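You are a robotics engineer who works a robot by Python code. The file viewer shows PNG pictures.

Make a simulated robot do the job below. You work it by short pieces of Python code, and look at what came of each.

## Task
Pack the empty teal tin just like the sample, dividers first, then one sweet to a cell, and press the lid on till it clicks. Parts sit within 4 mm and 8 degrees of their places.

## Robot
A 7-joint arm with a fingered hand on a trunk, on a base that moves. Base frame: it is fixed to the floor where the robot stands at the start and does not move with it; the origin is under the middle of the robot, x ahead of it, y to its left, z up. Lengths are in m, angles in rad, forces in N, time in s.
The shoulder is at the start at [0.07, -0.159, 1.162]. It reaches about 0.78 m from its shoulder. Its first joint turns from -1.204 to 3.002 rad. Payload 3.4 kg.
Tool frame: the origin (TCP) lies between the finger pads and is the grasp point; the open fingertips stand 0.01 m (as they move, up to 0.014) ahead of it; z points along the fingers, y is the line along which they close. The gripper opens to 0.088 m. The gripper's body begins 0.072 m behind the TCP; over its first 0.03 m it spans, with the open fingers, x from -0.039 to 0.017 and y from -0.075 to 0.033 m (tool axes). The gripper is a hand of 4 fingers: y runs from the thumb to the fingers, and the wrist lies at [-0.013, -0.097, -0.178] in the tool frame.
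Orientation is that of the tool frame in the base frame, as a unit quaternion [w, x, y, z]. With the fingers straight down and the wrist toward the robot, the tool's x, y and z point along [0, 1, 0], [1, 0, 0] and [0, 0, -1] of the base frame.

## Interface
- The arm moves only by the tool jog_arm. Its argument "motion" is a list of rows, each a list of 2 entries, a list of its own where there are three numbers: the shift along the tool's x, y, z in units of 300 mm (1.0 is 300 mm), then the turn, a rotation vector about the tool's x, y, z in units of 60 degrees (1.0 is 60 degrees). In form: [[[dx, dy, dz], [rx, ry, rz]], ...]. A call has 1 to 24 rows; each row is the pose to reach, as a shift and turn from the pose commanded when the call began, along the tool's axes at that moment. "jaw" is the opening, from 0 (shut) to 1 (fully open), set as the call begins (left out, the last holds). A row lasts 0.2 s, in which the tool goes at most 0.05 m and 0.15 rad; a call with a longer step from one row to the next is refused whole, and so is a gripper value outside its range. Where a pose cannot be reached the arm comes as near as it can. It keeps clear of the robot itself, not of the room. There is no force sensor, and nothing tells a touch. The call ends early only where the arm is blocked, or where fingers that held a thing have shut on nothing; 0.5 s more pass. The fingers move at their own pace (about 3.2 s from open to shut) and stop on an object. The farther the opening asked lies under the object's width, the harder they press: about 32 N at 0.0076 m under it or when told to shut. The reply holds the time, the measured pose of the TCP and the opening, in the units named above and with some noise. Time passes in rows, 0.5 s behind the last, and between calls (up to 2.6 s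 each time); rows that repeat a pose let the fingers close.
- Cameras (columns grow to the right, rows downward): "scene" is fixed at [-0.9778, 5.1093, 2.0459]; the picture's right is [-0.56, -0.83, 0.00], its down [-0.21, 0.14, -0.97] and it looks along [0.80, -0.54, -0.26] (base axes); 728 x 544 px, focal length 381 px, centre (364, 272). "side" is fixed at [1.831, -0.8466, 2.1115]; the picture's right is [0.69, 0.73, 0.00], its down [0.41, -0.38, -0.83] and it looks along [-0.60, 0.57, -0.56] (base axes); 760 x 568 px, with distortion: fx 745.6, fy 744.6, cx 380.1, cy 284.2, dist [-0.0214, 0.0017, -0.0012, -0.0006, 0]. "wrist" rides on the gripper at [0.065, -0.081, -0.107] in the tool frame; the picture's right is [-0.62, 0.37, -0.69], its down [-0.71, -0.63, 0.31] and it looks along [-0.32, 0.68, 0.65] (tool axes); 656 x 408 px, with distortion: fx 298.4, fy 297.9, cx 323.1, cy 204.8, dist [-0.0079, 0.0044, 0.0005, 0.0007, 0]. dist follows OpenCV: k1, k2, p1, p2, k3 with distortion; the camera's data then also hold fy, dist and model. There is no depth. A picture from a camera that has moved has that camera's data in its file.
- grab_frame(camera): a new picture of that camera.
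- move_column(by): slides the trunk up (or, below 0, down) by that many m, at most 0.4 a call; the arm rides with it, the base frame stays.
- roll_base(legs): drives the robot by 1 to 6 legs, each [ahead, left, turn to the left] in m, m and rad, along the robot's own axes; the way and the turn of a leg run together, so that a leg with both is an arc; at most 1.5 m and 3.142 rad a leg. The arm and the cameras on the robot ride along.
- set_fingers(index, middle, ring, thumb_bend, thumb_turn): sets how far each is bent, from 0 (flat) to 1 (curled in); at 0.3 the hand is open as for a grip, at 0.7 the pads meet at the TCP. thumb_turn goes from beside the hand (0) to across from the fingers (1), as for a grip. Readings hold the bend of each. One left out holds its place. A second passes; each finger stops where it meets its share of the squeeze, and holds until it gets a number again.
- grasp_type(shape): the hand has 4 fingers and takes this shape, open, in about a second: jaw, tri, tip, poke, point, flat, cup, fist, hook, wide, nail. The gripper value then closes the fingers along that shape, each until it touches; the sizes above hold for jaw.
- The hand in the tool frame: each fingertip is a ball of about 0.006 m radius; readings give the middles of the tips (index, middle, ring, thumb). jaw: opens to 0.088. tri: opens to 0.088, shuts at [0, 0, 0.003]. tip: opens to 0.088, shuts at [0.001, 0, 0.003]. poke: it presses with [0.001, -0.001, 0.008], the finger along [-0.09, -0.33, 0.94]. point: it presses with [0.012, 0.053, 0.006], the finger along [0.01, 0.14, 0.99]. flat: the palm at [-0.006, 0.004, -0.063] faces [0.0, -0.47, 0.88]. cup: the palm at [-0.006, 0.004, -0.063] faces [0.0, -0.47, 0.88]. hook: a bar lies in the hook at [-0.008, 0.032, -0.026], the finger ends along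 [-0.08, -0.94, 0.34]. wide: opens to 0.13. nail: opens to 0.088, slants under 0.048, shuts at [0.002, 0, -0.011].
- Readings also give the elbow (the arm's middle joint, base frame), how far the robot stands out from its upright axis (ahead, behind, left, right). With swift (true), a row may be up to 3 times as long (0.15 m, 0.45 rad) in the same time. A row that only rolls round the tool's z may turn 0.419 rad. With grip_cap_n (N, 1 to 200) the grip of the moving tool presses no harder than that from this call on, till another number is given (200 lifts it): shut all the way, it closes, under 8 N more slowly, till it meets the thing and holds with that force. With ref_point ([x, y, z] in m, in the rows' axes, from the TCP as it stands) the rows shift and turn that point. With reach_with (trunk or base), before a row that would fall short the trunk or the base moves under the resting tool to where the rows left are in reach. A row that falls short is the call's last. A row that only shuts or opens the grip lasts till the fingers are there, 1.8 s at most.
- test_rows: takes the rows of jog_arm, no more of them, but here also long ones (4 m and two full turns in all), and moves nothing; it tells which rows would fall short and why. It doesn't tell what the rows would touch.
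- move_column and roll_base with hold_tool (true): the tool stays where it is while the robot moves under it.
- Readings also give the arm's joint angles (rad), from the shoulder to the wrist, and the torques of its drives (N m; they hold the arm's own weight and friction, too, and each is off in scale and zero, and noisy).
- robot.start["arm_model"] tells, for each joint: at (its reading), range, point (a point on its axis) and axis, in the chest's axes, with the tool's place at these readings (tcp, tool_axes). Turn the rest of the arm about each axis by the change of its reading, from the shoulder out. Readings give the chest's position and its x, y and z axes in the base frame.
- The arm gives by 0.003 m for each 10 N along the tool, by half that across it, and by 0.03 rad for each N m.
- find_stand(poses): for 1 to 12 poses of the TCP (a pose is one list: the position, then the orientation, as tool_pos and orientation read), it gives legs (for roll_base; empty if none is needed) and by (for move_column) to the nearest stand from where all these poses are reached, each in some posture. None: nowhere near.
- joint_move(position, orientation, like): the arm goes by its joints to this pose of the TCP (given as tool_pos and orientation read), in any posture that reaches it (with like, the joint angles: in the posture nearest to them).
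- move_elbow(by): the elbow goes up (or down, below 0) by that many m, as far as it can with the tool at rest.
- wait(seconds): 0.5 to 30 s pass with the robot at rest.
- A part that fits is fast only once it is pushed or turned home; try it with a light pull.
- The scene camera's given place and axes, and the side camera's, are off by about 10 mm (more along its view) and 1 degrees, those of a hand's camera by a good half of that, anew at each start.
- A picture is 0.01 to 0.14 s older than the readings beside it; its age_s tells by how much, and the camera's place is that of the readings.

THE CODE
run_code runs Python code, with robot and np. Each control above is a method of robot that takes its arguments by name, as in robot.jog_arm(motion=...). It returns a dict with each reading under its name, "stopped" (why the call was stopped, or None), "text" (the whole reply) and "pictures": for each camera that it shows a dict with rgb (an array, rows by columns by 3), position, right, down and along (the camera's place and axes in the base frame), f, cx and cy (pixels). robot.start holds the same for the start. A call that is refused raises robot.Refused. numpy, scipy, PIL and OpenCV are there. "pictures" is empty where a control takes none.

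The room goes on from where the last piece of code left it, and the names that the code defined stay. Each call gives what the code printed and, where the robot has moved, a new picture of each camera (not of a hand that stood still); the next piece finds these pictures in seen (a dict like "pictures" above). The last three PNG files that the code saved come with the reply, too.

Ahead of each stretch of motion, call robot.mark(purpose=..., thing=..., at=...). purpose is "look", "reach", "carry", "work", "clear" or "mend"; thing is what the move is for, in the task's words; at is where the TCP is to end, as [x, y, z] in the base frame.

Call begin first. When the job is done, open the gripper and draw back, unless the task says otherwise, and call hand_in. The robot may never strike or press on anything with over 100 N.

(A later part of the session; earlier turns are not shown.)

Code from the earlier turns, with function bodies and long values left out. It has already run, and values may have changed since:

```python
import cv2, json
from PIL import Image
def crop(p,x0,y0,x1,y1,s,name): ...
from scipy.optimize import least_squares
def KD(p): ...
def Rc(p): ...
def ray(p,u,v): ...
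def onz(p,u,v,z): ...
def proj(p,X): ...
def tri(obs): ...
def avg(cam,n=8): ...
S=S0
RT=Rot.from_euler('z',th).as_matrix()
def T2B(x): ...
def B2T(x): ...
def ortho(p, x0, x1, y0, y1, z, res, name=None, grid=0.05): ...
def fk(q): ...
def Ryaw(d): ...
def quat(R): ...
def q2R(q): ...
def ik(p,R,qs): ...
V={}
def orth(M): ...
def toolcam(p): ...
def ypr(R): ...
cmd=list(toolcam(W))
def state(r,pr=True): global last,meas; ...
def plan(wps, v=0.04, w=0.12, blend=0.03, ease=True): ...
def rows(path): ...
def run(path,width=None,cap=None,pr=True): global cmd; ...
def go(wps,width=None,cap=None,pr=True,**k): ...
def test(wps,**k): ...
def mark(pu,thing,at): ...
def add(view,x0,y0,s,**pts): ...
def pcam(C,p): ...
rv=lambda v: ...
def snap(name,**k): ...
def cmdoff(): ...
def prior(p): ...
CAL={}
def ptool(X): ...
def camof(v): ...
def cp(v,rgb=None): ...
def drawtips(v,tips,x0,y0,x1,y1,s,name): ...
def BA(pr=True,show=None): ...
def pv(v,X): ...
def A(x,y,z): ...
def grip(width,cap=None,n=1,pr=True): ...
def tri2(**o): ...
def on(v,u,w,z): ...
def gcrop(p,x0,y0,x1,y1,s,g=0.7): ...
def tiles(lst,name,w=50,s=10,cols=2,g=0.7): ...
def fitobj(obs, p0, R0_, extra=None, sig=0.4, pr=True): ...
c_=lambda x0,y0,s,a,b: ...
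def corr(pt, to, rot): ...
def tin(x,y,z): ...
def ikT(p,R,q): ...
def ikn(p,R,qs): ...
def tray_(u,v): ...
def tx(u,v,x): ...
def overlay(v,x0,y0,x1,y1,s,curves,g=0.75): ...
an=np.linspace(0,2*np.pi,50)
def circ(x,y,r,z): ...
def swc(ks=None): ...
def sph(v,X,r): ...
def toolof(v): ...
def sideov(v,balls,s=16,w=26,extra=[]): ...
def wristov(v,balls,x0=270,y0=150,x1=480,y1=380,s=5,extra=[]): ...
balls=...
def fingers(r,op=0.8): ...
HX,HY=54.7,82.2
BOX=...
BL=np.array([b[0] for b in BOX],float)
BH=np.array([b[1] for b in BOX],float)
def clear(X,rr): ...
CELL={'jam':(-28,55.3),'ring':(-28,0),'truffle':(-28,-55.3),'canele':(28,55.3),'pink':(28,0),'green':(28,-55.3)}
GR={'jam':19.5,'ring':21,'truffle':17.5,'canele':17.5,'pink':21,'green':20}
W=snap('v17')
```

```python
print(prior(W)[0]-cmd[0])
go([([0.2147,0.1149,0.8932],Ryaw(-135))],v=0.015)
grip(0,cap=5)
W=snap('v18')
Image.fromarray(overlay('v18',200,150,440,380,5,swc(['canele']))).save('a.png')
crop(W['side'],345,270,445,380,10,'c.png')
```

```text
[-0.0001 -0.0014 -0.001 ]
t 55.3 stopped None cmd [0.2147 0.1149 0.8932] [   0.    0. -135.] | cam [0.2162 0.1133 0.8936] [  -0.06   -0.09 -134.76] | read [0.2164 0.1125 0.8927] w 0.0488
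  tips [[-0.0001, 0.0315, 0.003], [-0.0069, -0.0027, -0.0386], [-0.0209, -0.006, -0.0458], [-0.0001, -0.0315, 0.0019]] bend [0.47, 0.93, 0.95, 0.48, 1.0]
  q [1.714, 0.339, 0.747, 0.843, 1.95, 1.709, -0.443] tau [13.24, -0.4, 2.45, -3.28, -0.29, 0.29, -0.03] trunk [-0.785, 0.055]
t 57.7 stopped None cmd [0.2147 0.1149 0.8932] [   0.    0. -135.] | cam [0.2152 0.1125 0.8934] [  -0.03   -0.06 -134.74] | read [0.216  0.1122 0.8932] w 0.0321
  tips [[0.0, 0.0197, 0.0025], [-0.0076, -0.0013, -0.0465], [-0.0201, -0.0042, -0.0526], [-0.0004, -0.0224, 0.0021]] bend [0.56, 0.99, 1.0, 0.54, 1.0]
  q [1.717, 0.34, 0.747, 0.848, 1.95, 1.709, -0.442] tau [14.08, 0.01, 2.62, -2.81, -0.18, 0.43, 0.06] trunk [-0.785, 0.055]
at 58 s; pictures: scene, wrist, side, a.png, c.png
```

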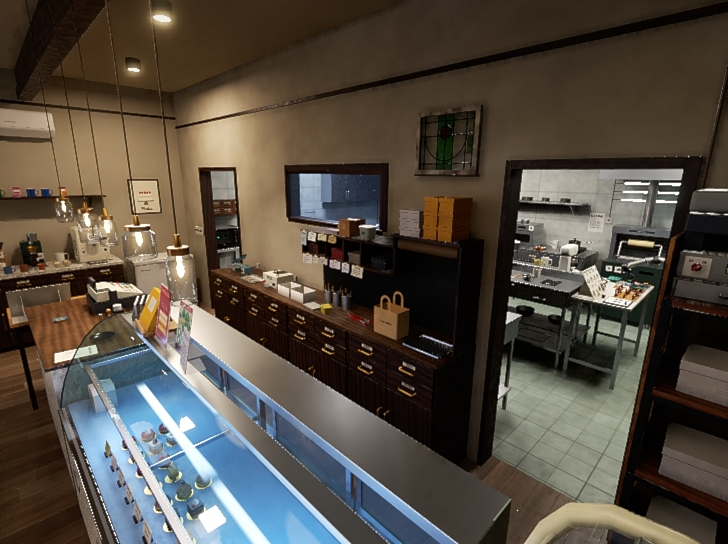

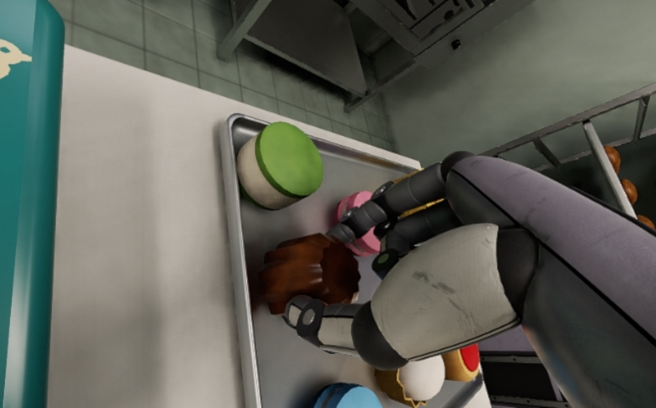

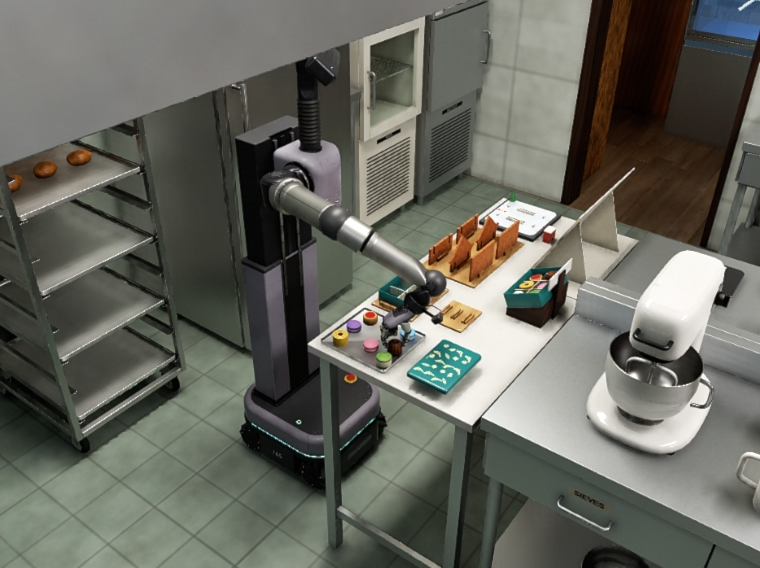

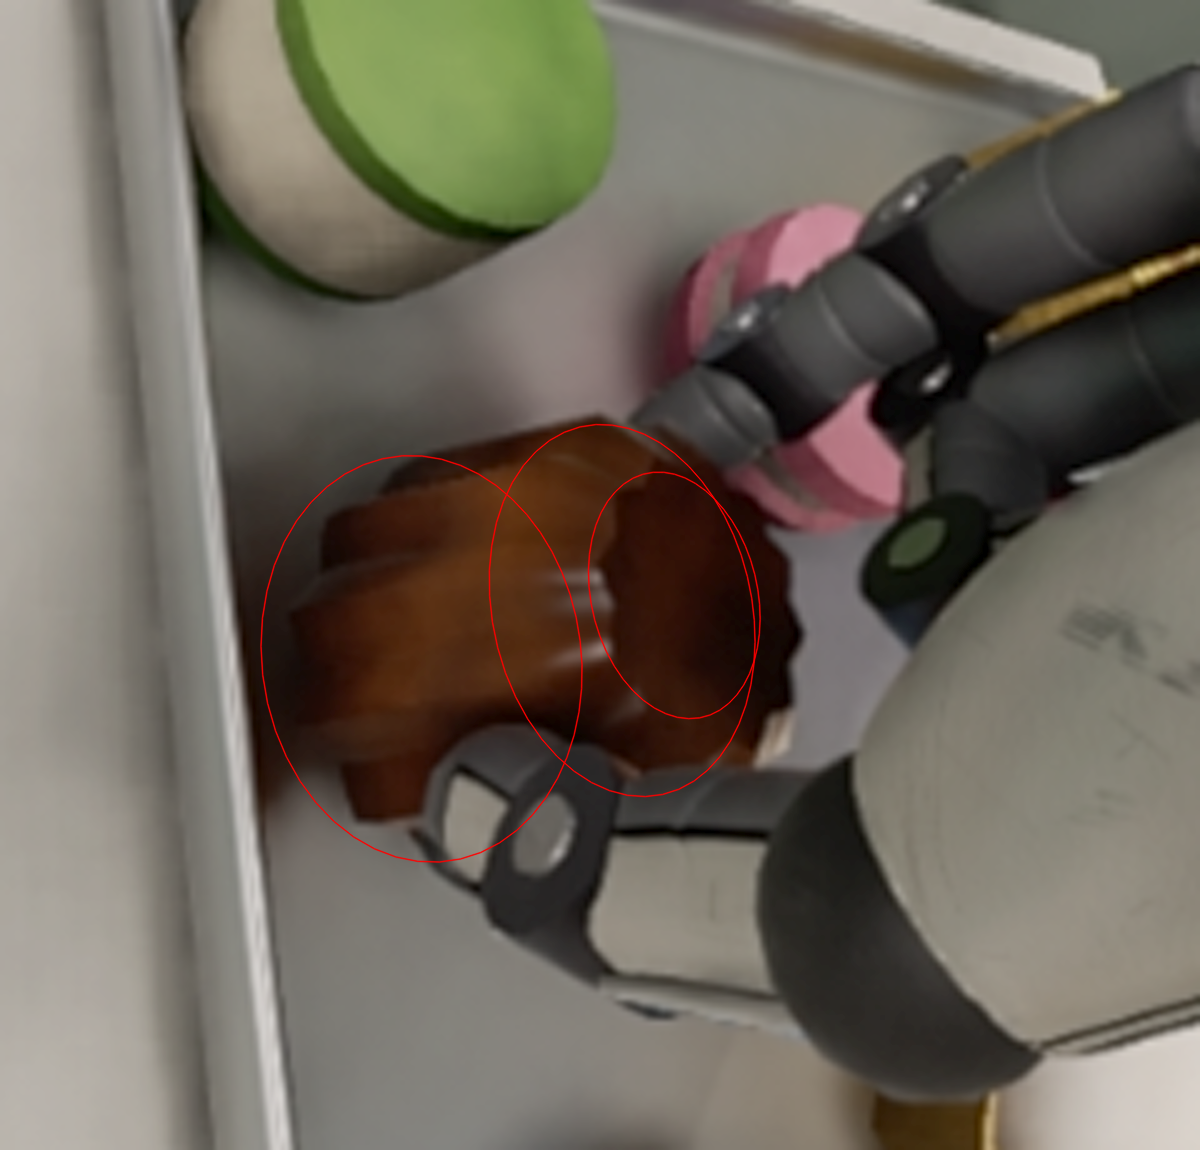

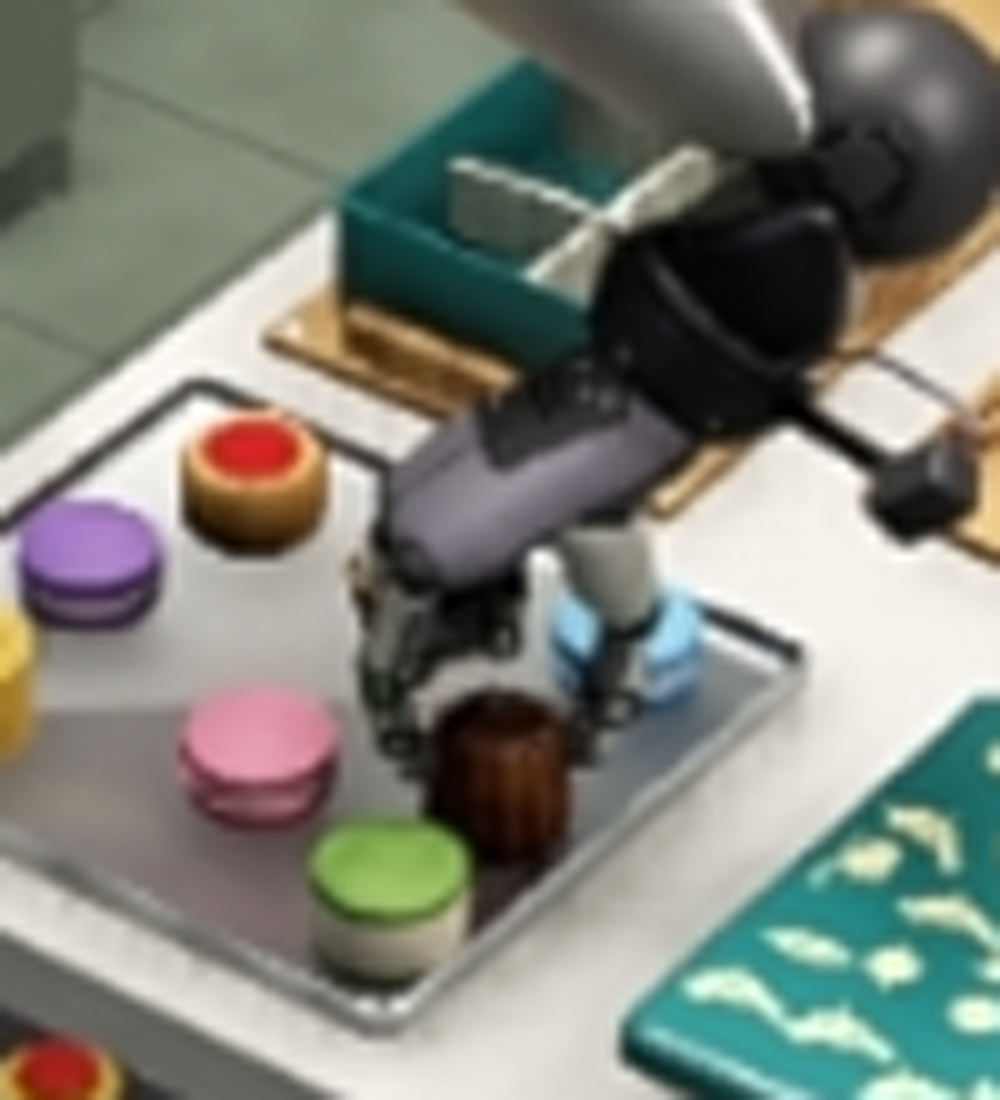

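```python
def cell(k,z): return tin(CELL[k][0]/1000,CELL[k][1]/1000,z)
def seg(a,b): return np.array(a)+(np.array(b)-np.array(a))*np.linspace(0,1,12)[:,None]
ZF,ZD,ZR=0.872,0.899,0.914
def tinc():
    L=[seg(tin(0,-.0814,ZD),tin(0,.0814,ZD))]+[seg(tin(-.0537,y,ZD),tin(.0537,y,ZD)) for y in (-.0273,.0273)]
    c=[(-1,-1),(-1,1),(1,1),(1,-1),(-1,-1)]
    for z in (ZR,):
        L+=[seg(tin(a[0]*HX/1000,a[1]*HY/1000,z),tin(b[0]*HX/1000,b[1]*HY/1000,z)) for a,b in zip(c,c[1:])]
    return L
mark('carry','canele',cell('canele',0.9))
go([([0.2147,0.1149,0.958],Ryaw(-135)),(cell('canele',0.95),Ryaw(-134.4))],v=0.035,blend=0.025)
W=snap('v19')
Image.fromarray(overlay('v19',170,120,440,408,4.5,tinc())).save('a.png')
crop(W['side'],365,225,475,325,10,'c.png')
```

```text
t 61.5 stopped None cmd [0.1241 0.4093 0.95  ] [   0.     0.  -134.4] | cam [0.1249 0.4083 0.9495] [   0.01   -0.19 -134.17] | read [0.125  0.4083 0.9485] w 0.0315
  tips [[-0.0012, 0.021, 0.0031], [-0.0073, -0.0026, -0.0479], [-0.0209, -0.0037, -0.0544], [-0.0004, -0.0224, 0.0021]] bend [0.56, 1.0, 1.0, 0.55, 1.0]
  q [1.813, -0.134, 0.993, 1.005, 2.239, 1.861, 0.175] tau [11.92, 1.61, 3.26, -2.76, -0.01, 0.49, -0.03] trunk [-0.785, 0.055]
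at 62 s; pictures: scene, wrist, side, a.png, c.png
```

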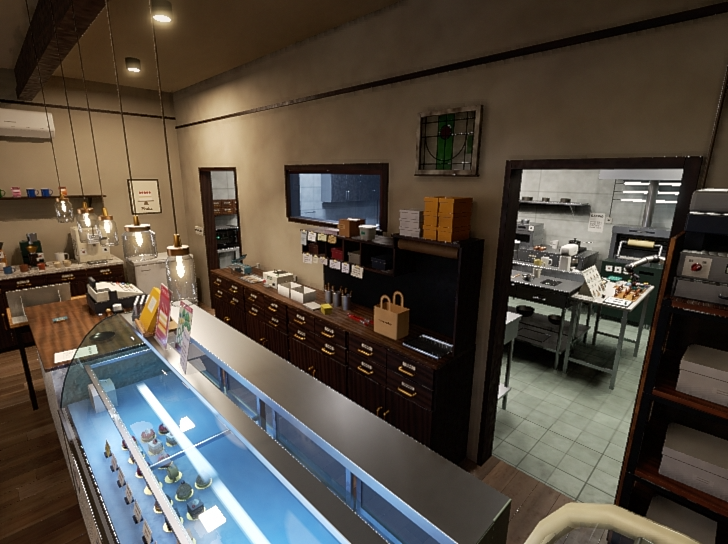

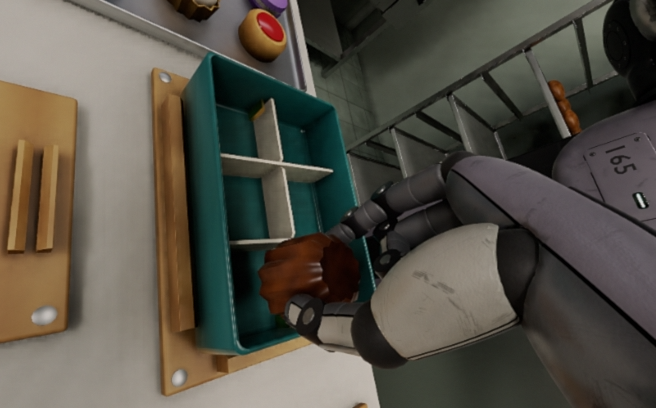

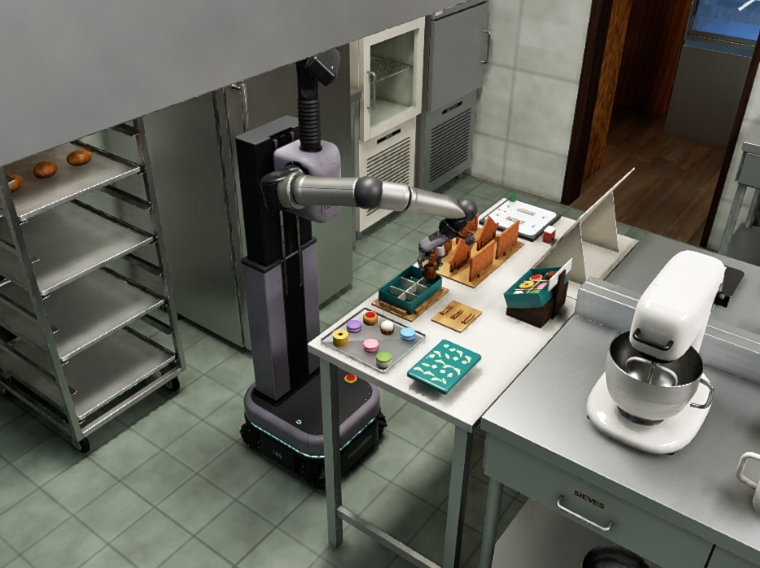

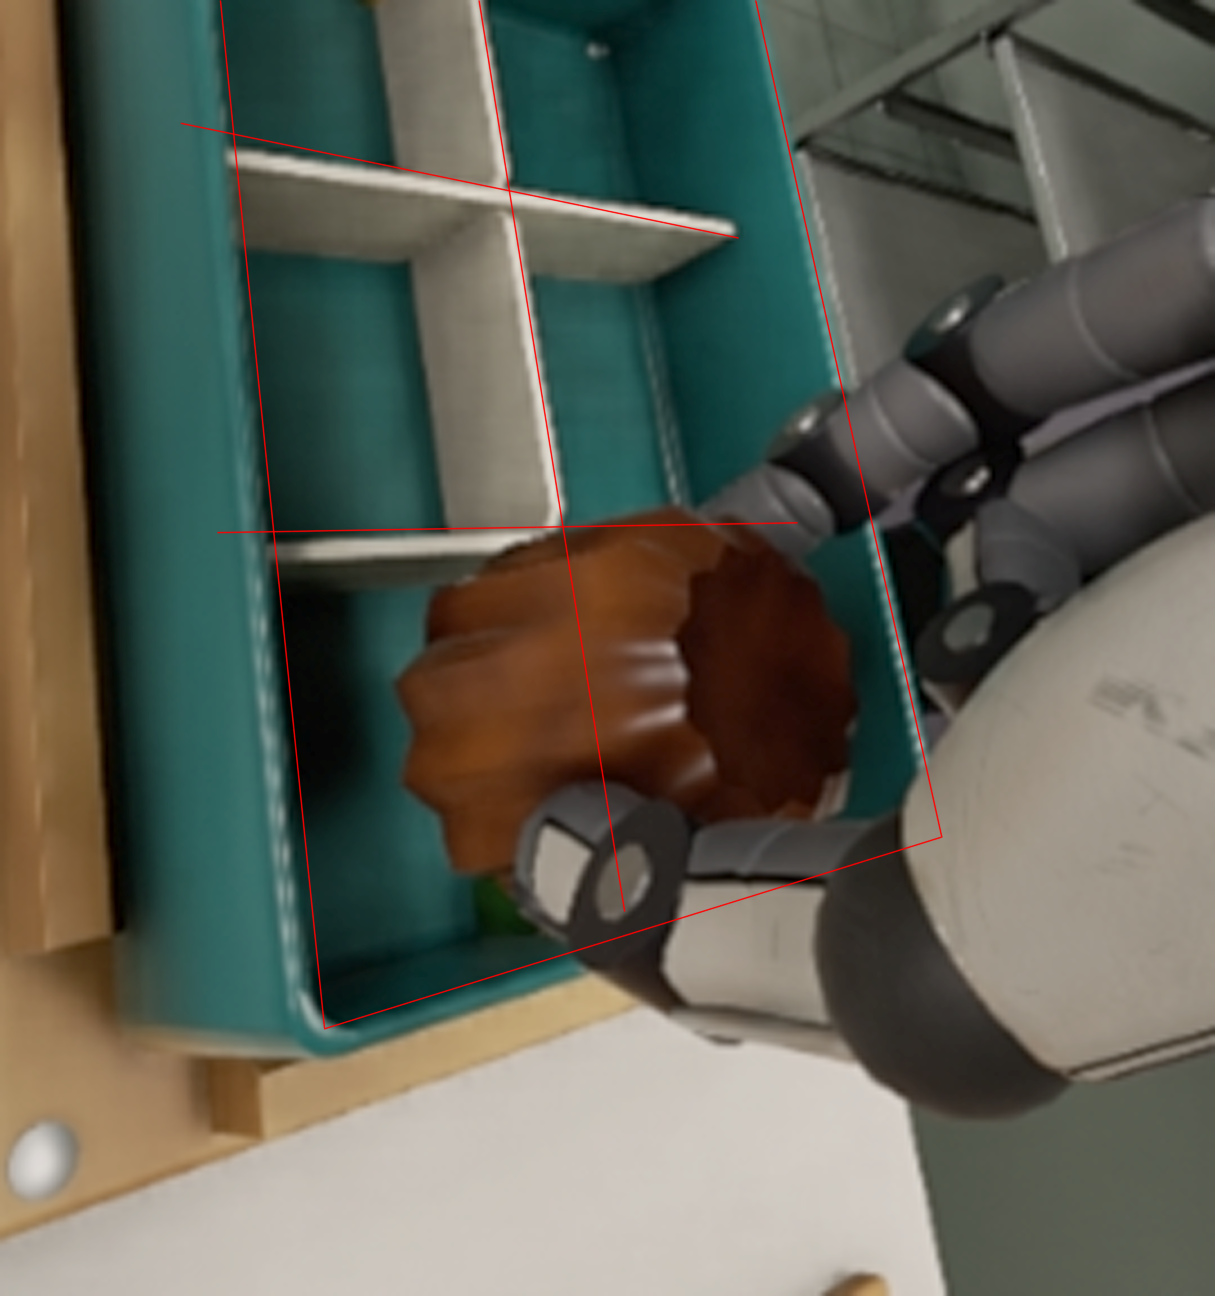

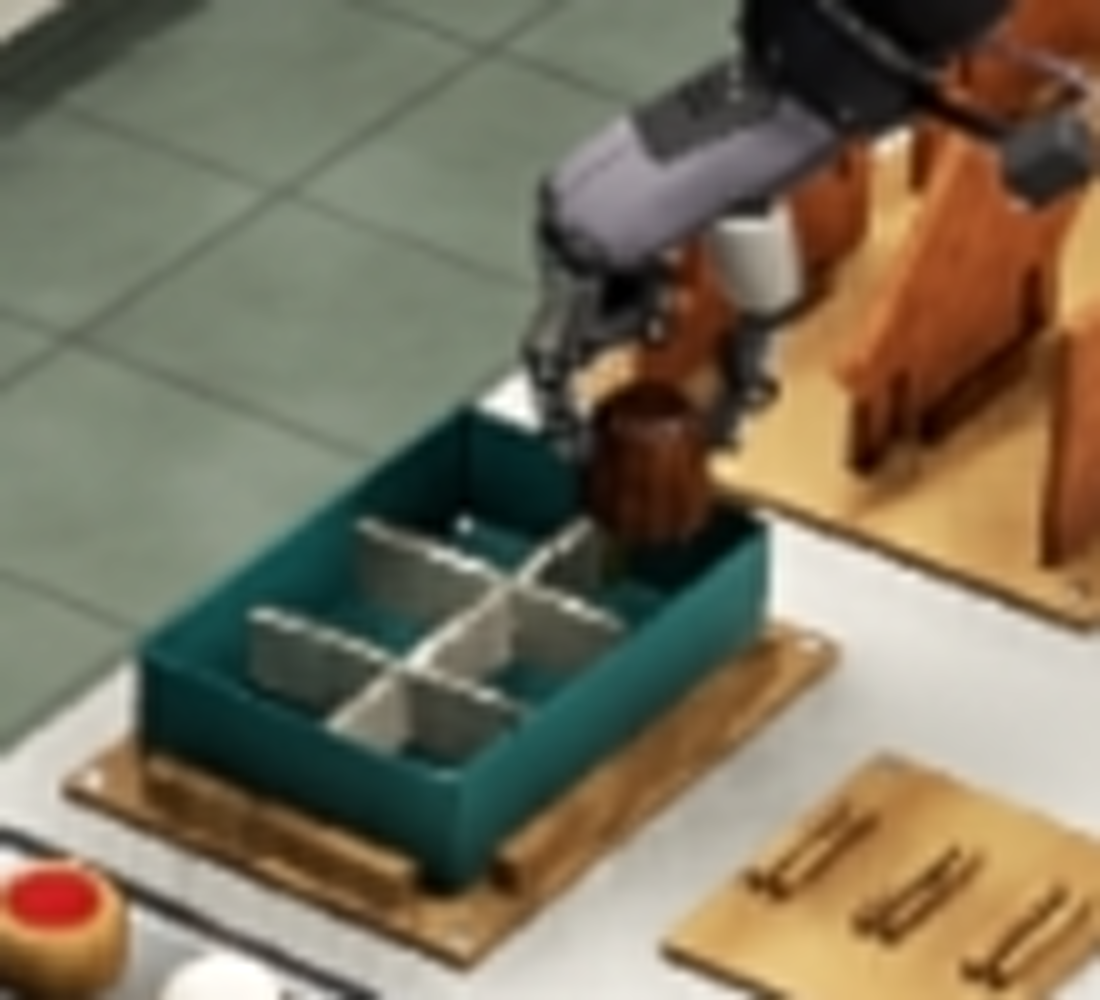

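```python
from scipy.ndimage import map_coordinates
HM=np.zeros((408,656),np.uint8); cv2.fillPoly(HM,[np.array([(450,145),(656,200),(656,408),(520,408),(515,330),(400,385),(340,380),(262,345),(250,260),(310,215),(370,170)],np.int32)],1)
def tealedges(v,X,outw,rng=5,img=None,mask=True):
    p=S if v=='S' else V[v]; im=(p['rgb'] if img is None else img).astype(float); c,R=camof(v); out=[]
    for i in range(len(X)-1):
        if ((X[i]-c)@R)[2]<0.03: continue
        u=pv(v,X[i])[0]; t=pv(v,X[i]+(X[i+1]-X[i])*.1)[0]-u; t/=np.linalg.norm(t); n=np.array([-t[1],t[0]])
        if n@(pv(v,X[i]+outw*.001)[0]-u)<0: n=-n
        if not(8<u[0]<im.shape[1]-8 and 8<u[1]<im.shape[0]-8): continue
        if v!='S' and mask and HM[int(u[1]),int(u[0])]: continue
        s=np.arange(-rng,rng+.01,.25); q=u+np.outer(s,n)-.5
        c3=np.stack([np.mean([map_coordinates(im[...,k],[q[:,1]+o*t[1],q[:,0]+o*t[0]],order=1) for o in (-1,0,1)],0) for k in range(3)],1)
        te=((c3[:,1]+c3[:,2])/2-c3[:,0])/(c3.mean(1)+15)
        if te[:3].mean()<0.2 or te[-3:].mean()>0.1: continue
        j=np.where(te>0.2)[0].max()
        a,b=max(j-6,0),min(j+7,len(s)-1); rr=c3[a:b+1,0]
        if rr[-1]-rr.min()<25: continue
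        m=(rr[-1]+rr.min())/2; k=np.where(rr<m)[0].max(); f=(m-rr[k])/(rr[k+1]-rr[k])
        out.append(u+n*(s[a+k]+.25*f))
    return out
def fitrim(groups,dims,sigd=(.002,.002,.002),rad=.0012):
    # groups: list of (views, x, y, yaw)
    def sides(x,y,yw,d):
        Rz=rv([0,0,np.radians(yw)]); C=np.array([x,y,d[2]]); o=[]
        for n,t,hh,l in [((1,0,0),(0,1,0),d[0],d[1]),((-1,0,0),(0,1,0),d[0],d[1]),((0,1,0),(1,0,0),d[1],d[0]),((0,-1,0),(1,0,0),d[1],d[0])]:
            n=Rz@n;t=Rz@t; o.append((C+n*hh,t,n,l))
        return o
    E=[]
    for gi,(vs,x,y,yw) in enumerate(groups):
        for v in vs:
            c,R=camof(v)
            for si,(m,t,n,l) in enumerate(sides(x,y,yw,dims)):
                if (c-m)@n>-0.004: continue
                pts=tealedges(v,m+n*rad+np.outer(np.linspace(-l+.008,l-.008,22),t),n)
                if len(pts)>2: E.append((gi,v,si,c,np.array([RT.T@ray(cp(v),*u)[1] for u in pts])))
    def res(x):
        o=[]
        for gi,v,si,c,D in E:
            m,t,n,l=sides(*x[3+3*gi:6+3*gi],x[:3])[si]; N=np.cross(D,t); N/=np.linalg.norm(N,axis=1)[:,None]; N*=np.sign(N@n)[:,None]
            o.append((N@(c-m)-rad)*1000)
        return o
    x0=np.r_[dims,np.ravel([g[1:] for g in groups])]
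    s=least_squares(lambda x:np.r_[np.concatenate(res(x)),(x[:3]-dims)/np.array(sigd),(x[3:]-x0[3:])/np.tile([.01,.01,3],len(groups))],x0,loss='soft_l1',f_scale=.5,x_scale='jac')
    print('dims',s.x[:3],'poses',s.x[3:].reshape(-1,3)); print([(e[1],e[2],len(r_),round(float(np.median(r_)),1)) for e,r_ in zip(E,res(s.x))])
    return s.x
add('v19',170,120,4.5,tscr=(44,1160)); add('v19',0,0,1,tscr2=(165,78.3),scr=(44.6,316.6),jam=(269.8,26.5))
add('v17',150,170,5,pink=(950,303)); add('v17',0,0,1,green=(257.5,177)); add('v18',0,0,1,green=(292.3,158.3))
BA(show=['tscr','tscr2','scr','jam','pink','green','ring'])
x=fitrim([(['v1','v5','v6','v7','v8','v10','v11','v14'],.0982,.3536,.6),(['v15','v19'],.0967,.3537,.6)],np.array([.056,.0835,.913]))
```

```text
mount mm [0.709  4.9781 7.5771] +- [0.3197 0.3545 0.4624] deg [-0.0168  0.4492 -0.1625] +- [0.0862 0.0804 0.1001]
side [ 1.1 -1.   0.4  0.8  0.   0.3]
v0 [ 0.8 -0.4 -0.  -1.9 -0.4 -0.9] tool-cmd mm [ 0.7 -1.1 -0.7] [-0.06  0.02  0.45]
v1 [ 1.2 -0.6 -1.8 -0.1 -0.1  0.7] tool-cmd mm [ 1.7 -1.  -2.5] [-0.11  0.08 -0.04]
v10 [-0.6  1.   2.3 -0.2 -1.8  0.4] tool-cmd mm [ 0.6 -0.6  1.4] [  0.02   0.02 -89.43]
v11 [-0.1  0.5  1.6  0.2  0.3 -0.8] tool-cmd mm [ 0.4 -0.5  0.4] [  0.46  -2.55 -83.66]
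v13 [-1.3  0.3  1.5  0.1 -1.  -0.2] tool-cmd mm [-0.9  0.2  0.7] [ 0.04 -0.07  0.22]
v14 [ 0.2 -0.2  0.8 -0.   0.3  1.3] tool-cmd mm [ 0.6 -1.   0. ] [ -0.08   0.01 -86.62]
v15 [-0.7  1.2  0.5 -0.1  0.2 -1. ] tool-cmd mm [-0.4  0.5  0.3] [ -1.38  -6.75 -88.9 ]
v17 [-1.2  0.5 -0.1 -0.1 -0.2 -0.3] tool-cmd mm [-0.8 -1.1 -1.1] [   0.06   -0.04 -134.84]
v18 [ 1.  -1.3 -0.2  0.  -0.   0.1] tool-cmd mm [ 1.2 -2.3 -0.5] [   0.04   -0.01 -134.8 ]
v19 [ 0.3 -0.4  0.7  0.3 -0.4 -3.9] tool-cmd mm [ 0.7 -1.  -0.5] [   0.06   -0.21 -134.54]
v2 [-1.2  0.7 -0.4 -0.4  0.2 -0.1] tool-cmd mm [-0.8 -0.1 -1. ] [-0.19  0.22 -0.09]
v3 [-0.1 -1.6 -1.   0.1  0.9  1.6] tool-cmd mm [ 0.1 -1.8 -2. ] [-0.05  0.16  0.02]
v4 [ 0.   0.  -0.1  0.4 -0.4  1. ] tool-cmd mm [ 0.1 -0.3 -1.2] [-0.07  0.07 -0.06]
v5 [ 1.6 -0.3 -0.7  0.9 -0.5  1.7] tool-cmd mm [ 0.7 -0.7 -1. ] [ 0.02 -0.05  0.  ]
v6 [ 0.  -0.4 -0.8 -1.   1.5 -0.8] tool-cmd mm [-0.7 -0.9 -1. ] [-0.56 -1.6   0.92]
v7 [-0.6 -0.3 -1.2 -0.6  0.6 -0.3] tool-cmd mm [-0.3 -1.1 -1.4] [ 0.42 -2.45  2.04]
v8 [-0.3  0.3 -1.   1.1 -0.8  0.8] tool-cmd mm [-1.4 -1.3  1.2] [ 0.29 -2.89  1.75]
v9 [ 0.8  0.7  0.5  0.2 -0.4 -0.6] tool-cmd mm [0.9 0.5 0. ] [ 0.28  0.13 -0.23]
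scr [0.216  0.4067 0.8684] [0.3 0.3 0.6] {'v1': 0.2, 'v2': 0.2, 'v3': 0.8, 'v5': 0.3, 'v4': 0.4, 'v9': 0.1, 'v11': 0.3, 'v13': 0.2, 'v19': 0.7}
green [0.2224 0.056  0.8903] [0.5 0.5 0.7] {'v0': 0.5, 'v1': 0.4, 'S': 0.1, 'v5': 0.3, 'v17': 0.3, 'v18': 0.1}
tscr [0.1624 0.4476 0.8689] [0.3 0.3 0.6] {'v1': 0.3, 'S': 0.3, 'v6': 1.0, 'v19': 0.6}
pink [0.1563 0.0857 0.885 ] [0.5 0.4 0.6] {'v10': 0.9, 'v0': 0.2, 'S': 0.6, 'v11': 0.1, 'v14': 0.2, 'v15': 0.1, 'v17': 0.3}
ring [0.072  0.0598 0.8928] [0.6 0.6 0.7] {'v10': 0.4, 'v0': 0.4, 'S': 0.1, 'v11': 0.3, 'v14': 0.1, 'v15': 0.5}
jam [0.0786 0.1822 0.8889] [0.5 0.9 0.7] {'v10': 0.4, 'S': 0.5, 'v11': 0.0, 'v14': 0.2, 'v15': 0.5, 'v19': 0.4}
tscr2 [0.1639 0.2626 0.8701] [0.3 0.6 0.7] {'v10': 0.5, 'S': 0.2, 'v14': 0.5, 'v15': 0.2, 'v19': 0.1}
tips [ 1.1 -1.3 -0.5 -1.2 -0.9 -0.4 -0.8  0.  -0.2  0.8]
dims [0.0587 0.0845 0.9105] poses [[0.0964 0.3532 0.538 ]
 [0.0953 0.3519 0.5069]]
[('v1', 0, 21, -0.5), ('v1', 2, 3, -0.1), ('v1', 3, 11, -0.2), ('v5', 0, 10, -0.3), ('v5', 2, 15, -0.2), ('v6', 0, 6, -0.5), ('v6', 2, 21, -0.1), ('v6', 3, 3, 1.2), ('v7', 0, 7, -0.4), ('v7', 2, 21, 0.1), ('v8', 0, 8, 0.2), ('v8', 2, 16, 0.2), ('v10', 0, 17, 0.7), ('v10', 3, 10, -0.2), ('v11', 0, 19, 0.2), ('v11', 3, 12, 0.2), ('v14', 0, 13, 0.1), ('v14', 3, 13, -0.4), ('v15', 0, 10, -0.3), ('v15', 3, 7, -0.7), ('v19', 1, 5, 0.2), ('v19', 3, 21, 0.1)]
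at 62 s; pictures: none, as the robot has not moved
```

```python
go([(cell('canele',0.8998)+[0.0002,0,0],Ryaw(-134.4))],v=0.012)
W=snap('v20')
mark('clear','canele',cell('canele',0.95))
grip(0.038)
W=snap('v21')
Image.fromarray(np.hstack([overlay(v,210,170,400,400,4,tinc()+[circ(*cell('canele',0)[:2],.012,.9075)],0.6) for v in ['v20','v21']])).save('a.png')
crop(W['side'],365,225,475,325,10,'c.png')
```

```text
t 63.1 stopped None cmd [0.1243 0.4093 0.8998] [   0.     0.  -134.4] | cam [0.1248 0.4104 0.9009] [   0.16   -0.15 -134.35] | read [0.1244 0.4097 0.9001] w 0.031
  tips [[-0.0007, 0.0205, 0.0031], [-0.0073, -0.0026, -0.0479], [-0.0209, -0.0037, -0.0544], [0.0015, -0.0227, 0.0026]] bend [0.56, 1.0, 1.0, 0.55, 1.0]
  q [1.709, -0.168, 0.951, 0.949, 2.196, 1.794, 0.162] tau [12.1, 0.98, 3.38, -2.14, 0.01, 0.02, 0.06] trunk [-0.785, 0.055]
t 64.4 stopped None cmd [0.1243 0.4093 0.8998] [   0.     0.  -134.4] | cam [0.1244 0.408  0.9007] [   0.14   -0.05 -134.21] | read [0.1227 0.4073 0.8992] w 0.0362
  tips [[0.0006, 0.0245, 0.0032], [-0.0073, -0.0026, -0.0479], [-0.0209, -0.0037, -0.0544], [0.001, -0.023, 0.0022]] bend [0.54, 1.0, 1.0, 0.53, 1.0]
  q [1.71, -0.164, 0.953, 0.958, 2.196, 1.791, 0.166] tau [12.42, 0.72, 3.85, -2.57, -0.02, -0.26, 0.01] trunk [-0.785, 0.055]
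at 64 s; pictures: scene, wrist, side, a.png, c.png
```

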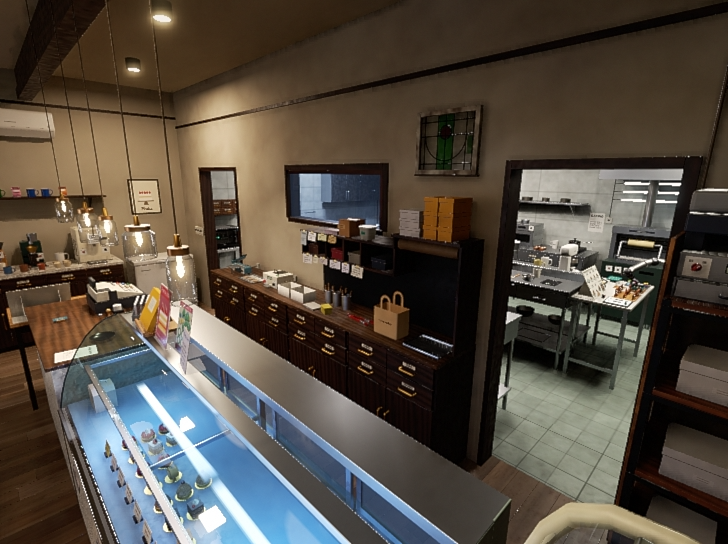

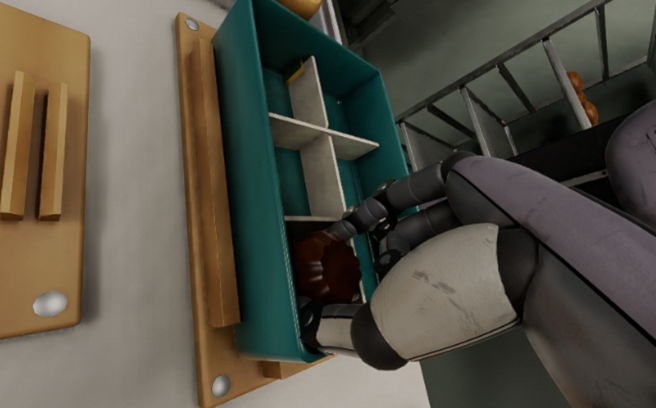

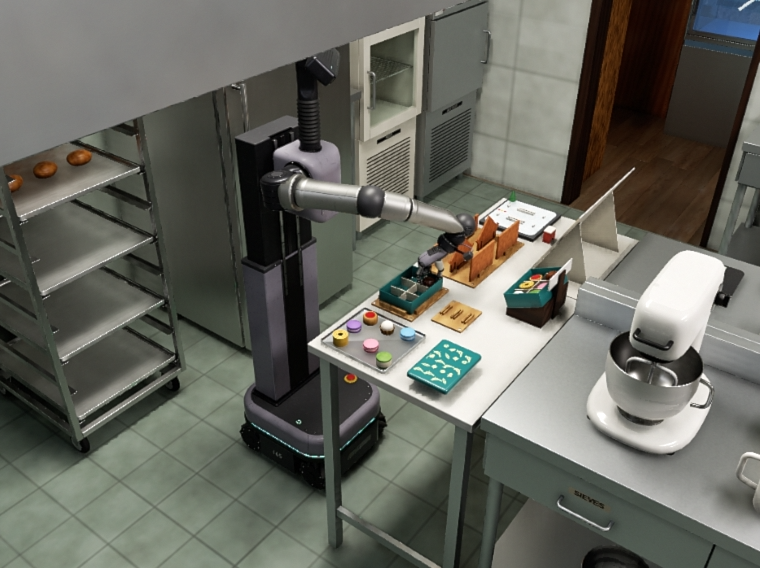

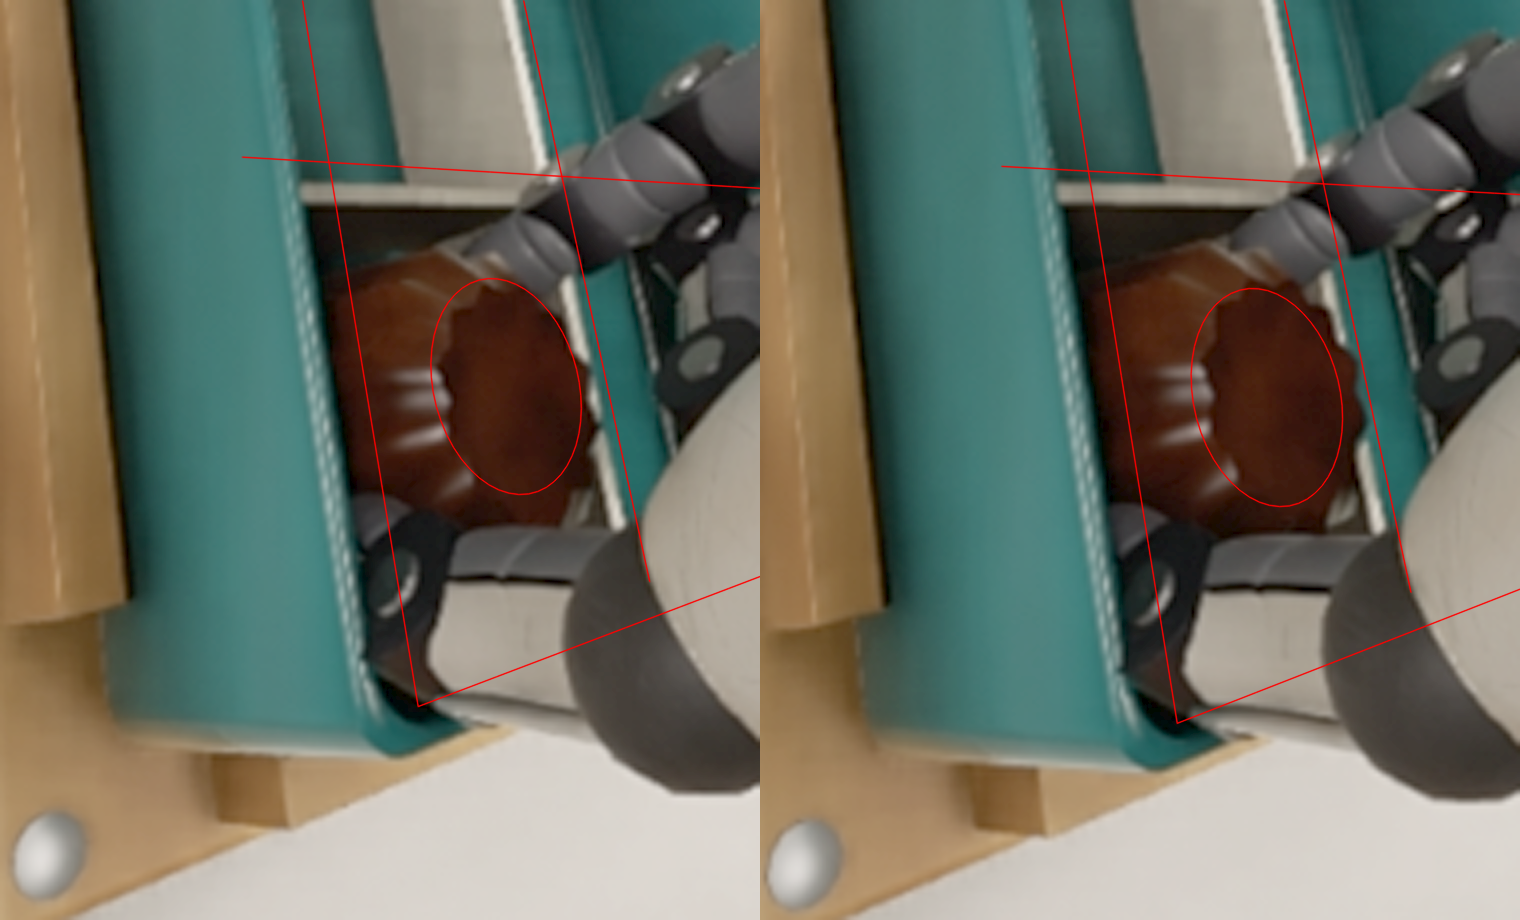

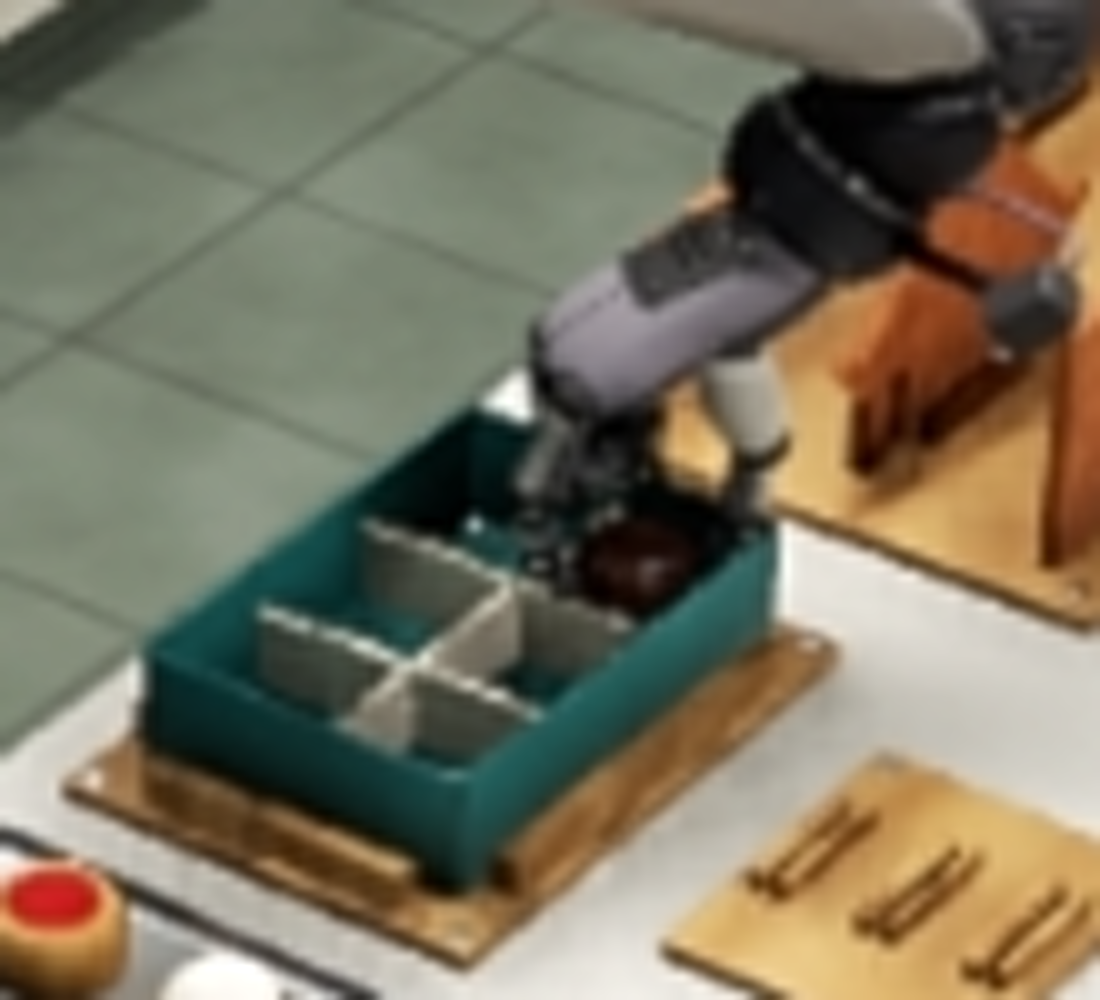

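```python
Image.fromarray(gcrop(W,160,0,440,408,3.3,0.7)).save('a.png')
def canc(x,y,zb): return [circ(x,y,.0205,zb),circ(x,y,.0185,zb+.029),circ(x,y,.0125,zb+.036)]
Image.fromarray(np.hstack([overlay('v17',210,220,330,340,6,canc(.2147,.1137,.865),.6),overlay('v18',250,215,370,335,6,canc(.2147,.1137,.865),.6)])).save('b.png')
Image.fromarray(np.vstack([np.hstack([overlay('v0',105,248,155,298,10,canc(.2147,.1137,.865),.6),overlay('v1',308,335,358,385,10,canc(.2147,.1137,.865),.6)]),np.hstack([overlay('v14',260,3,310,53,10,canc(.2147,.1137,.865),.6),overlay('S',382,335,407,360,20,canc(.2147,.1137,.865),.6)])])).save('c.png')
```

```text
at 64 s; pictures: a.png, b.png, c.png
```

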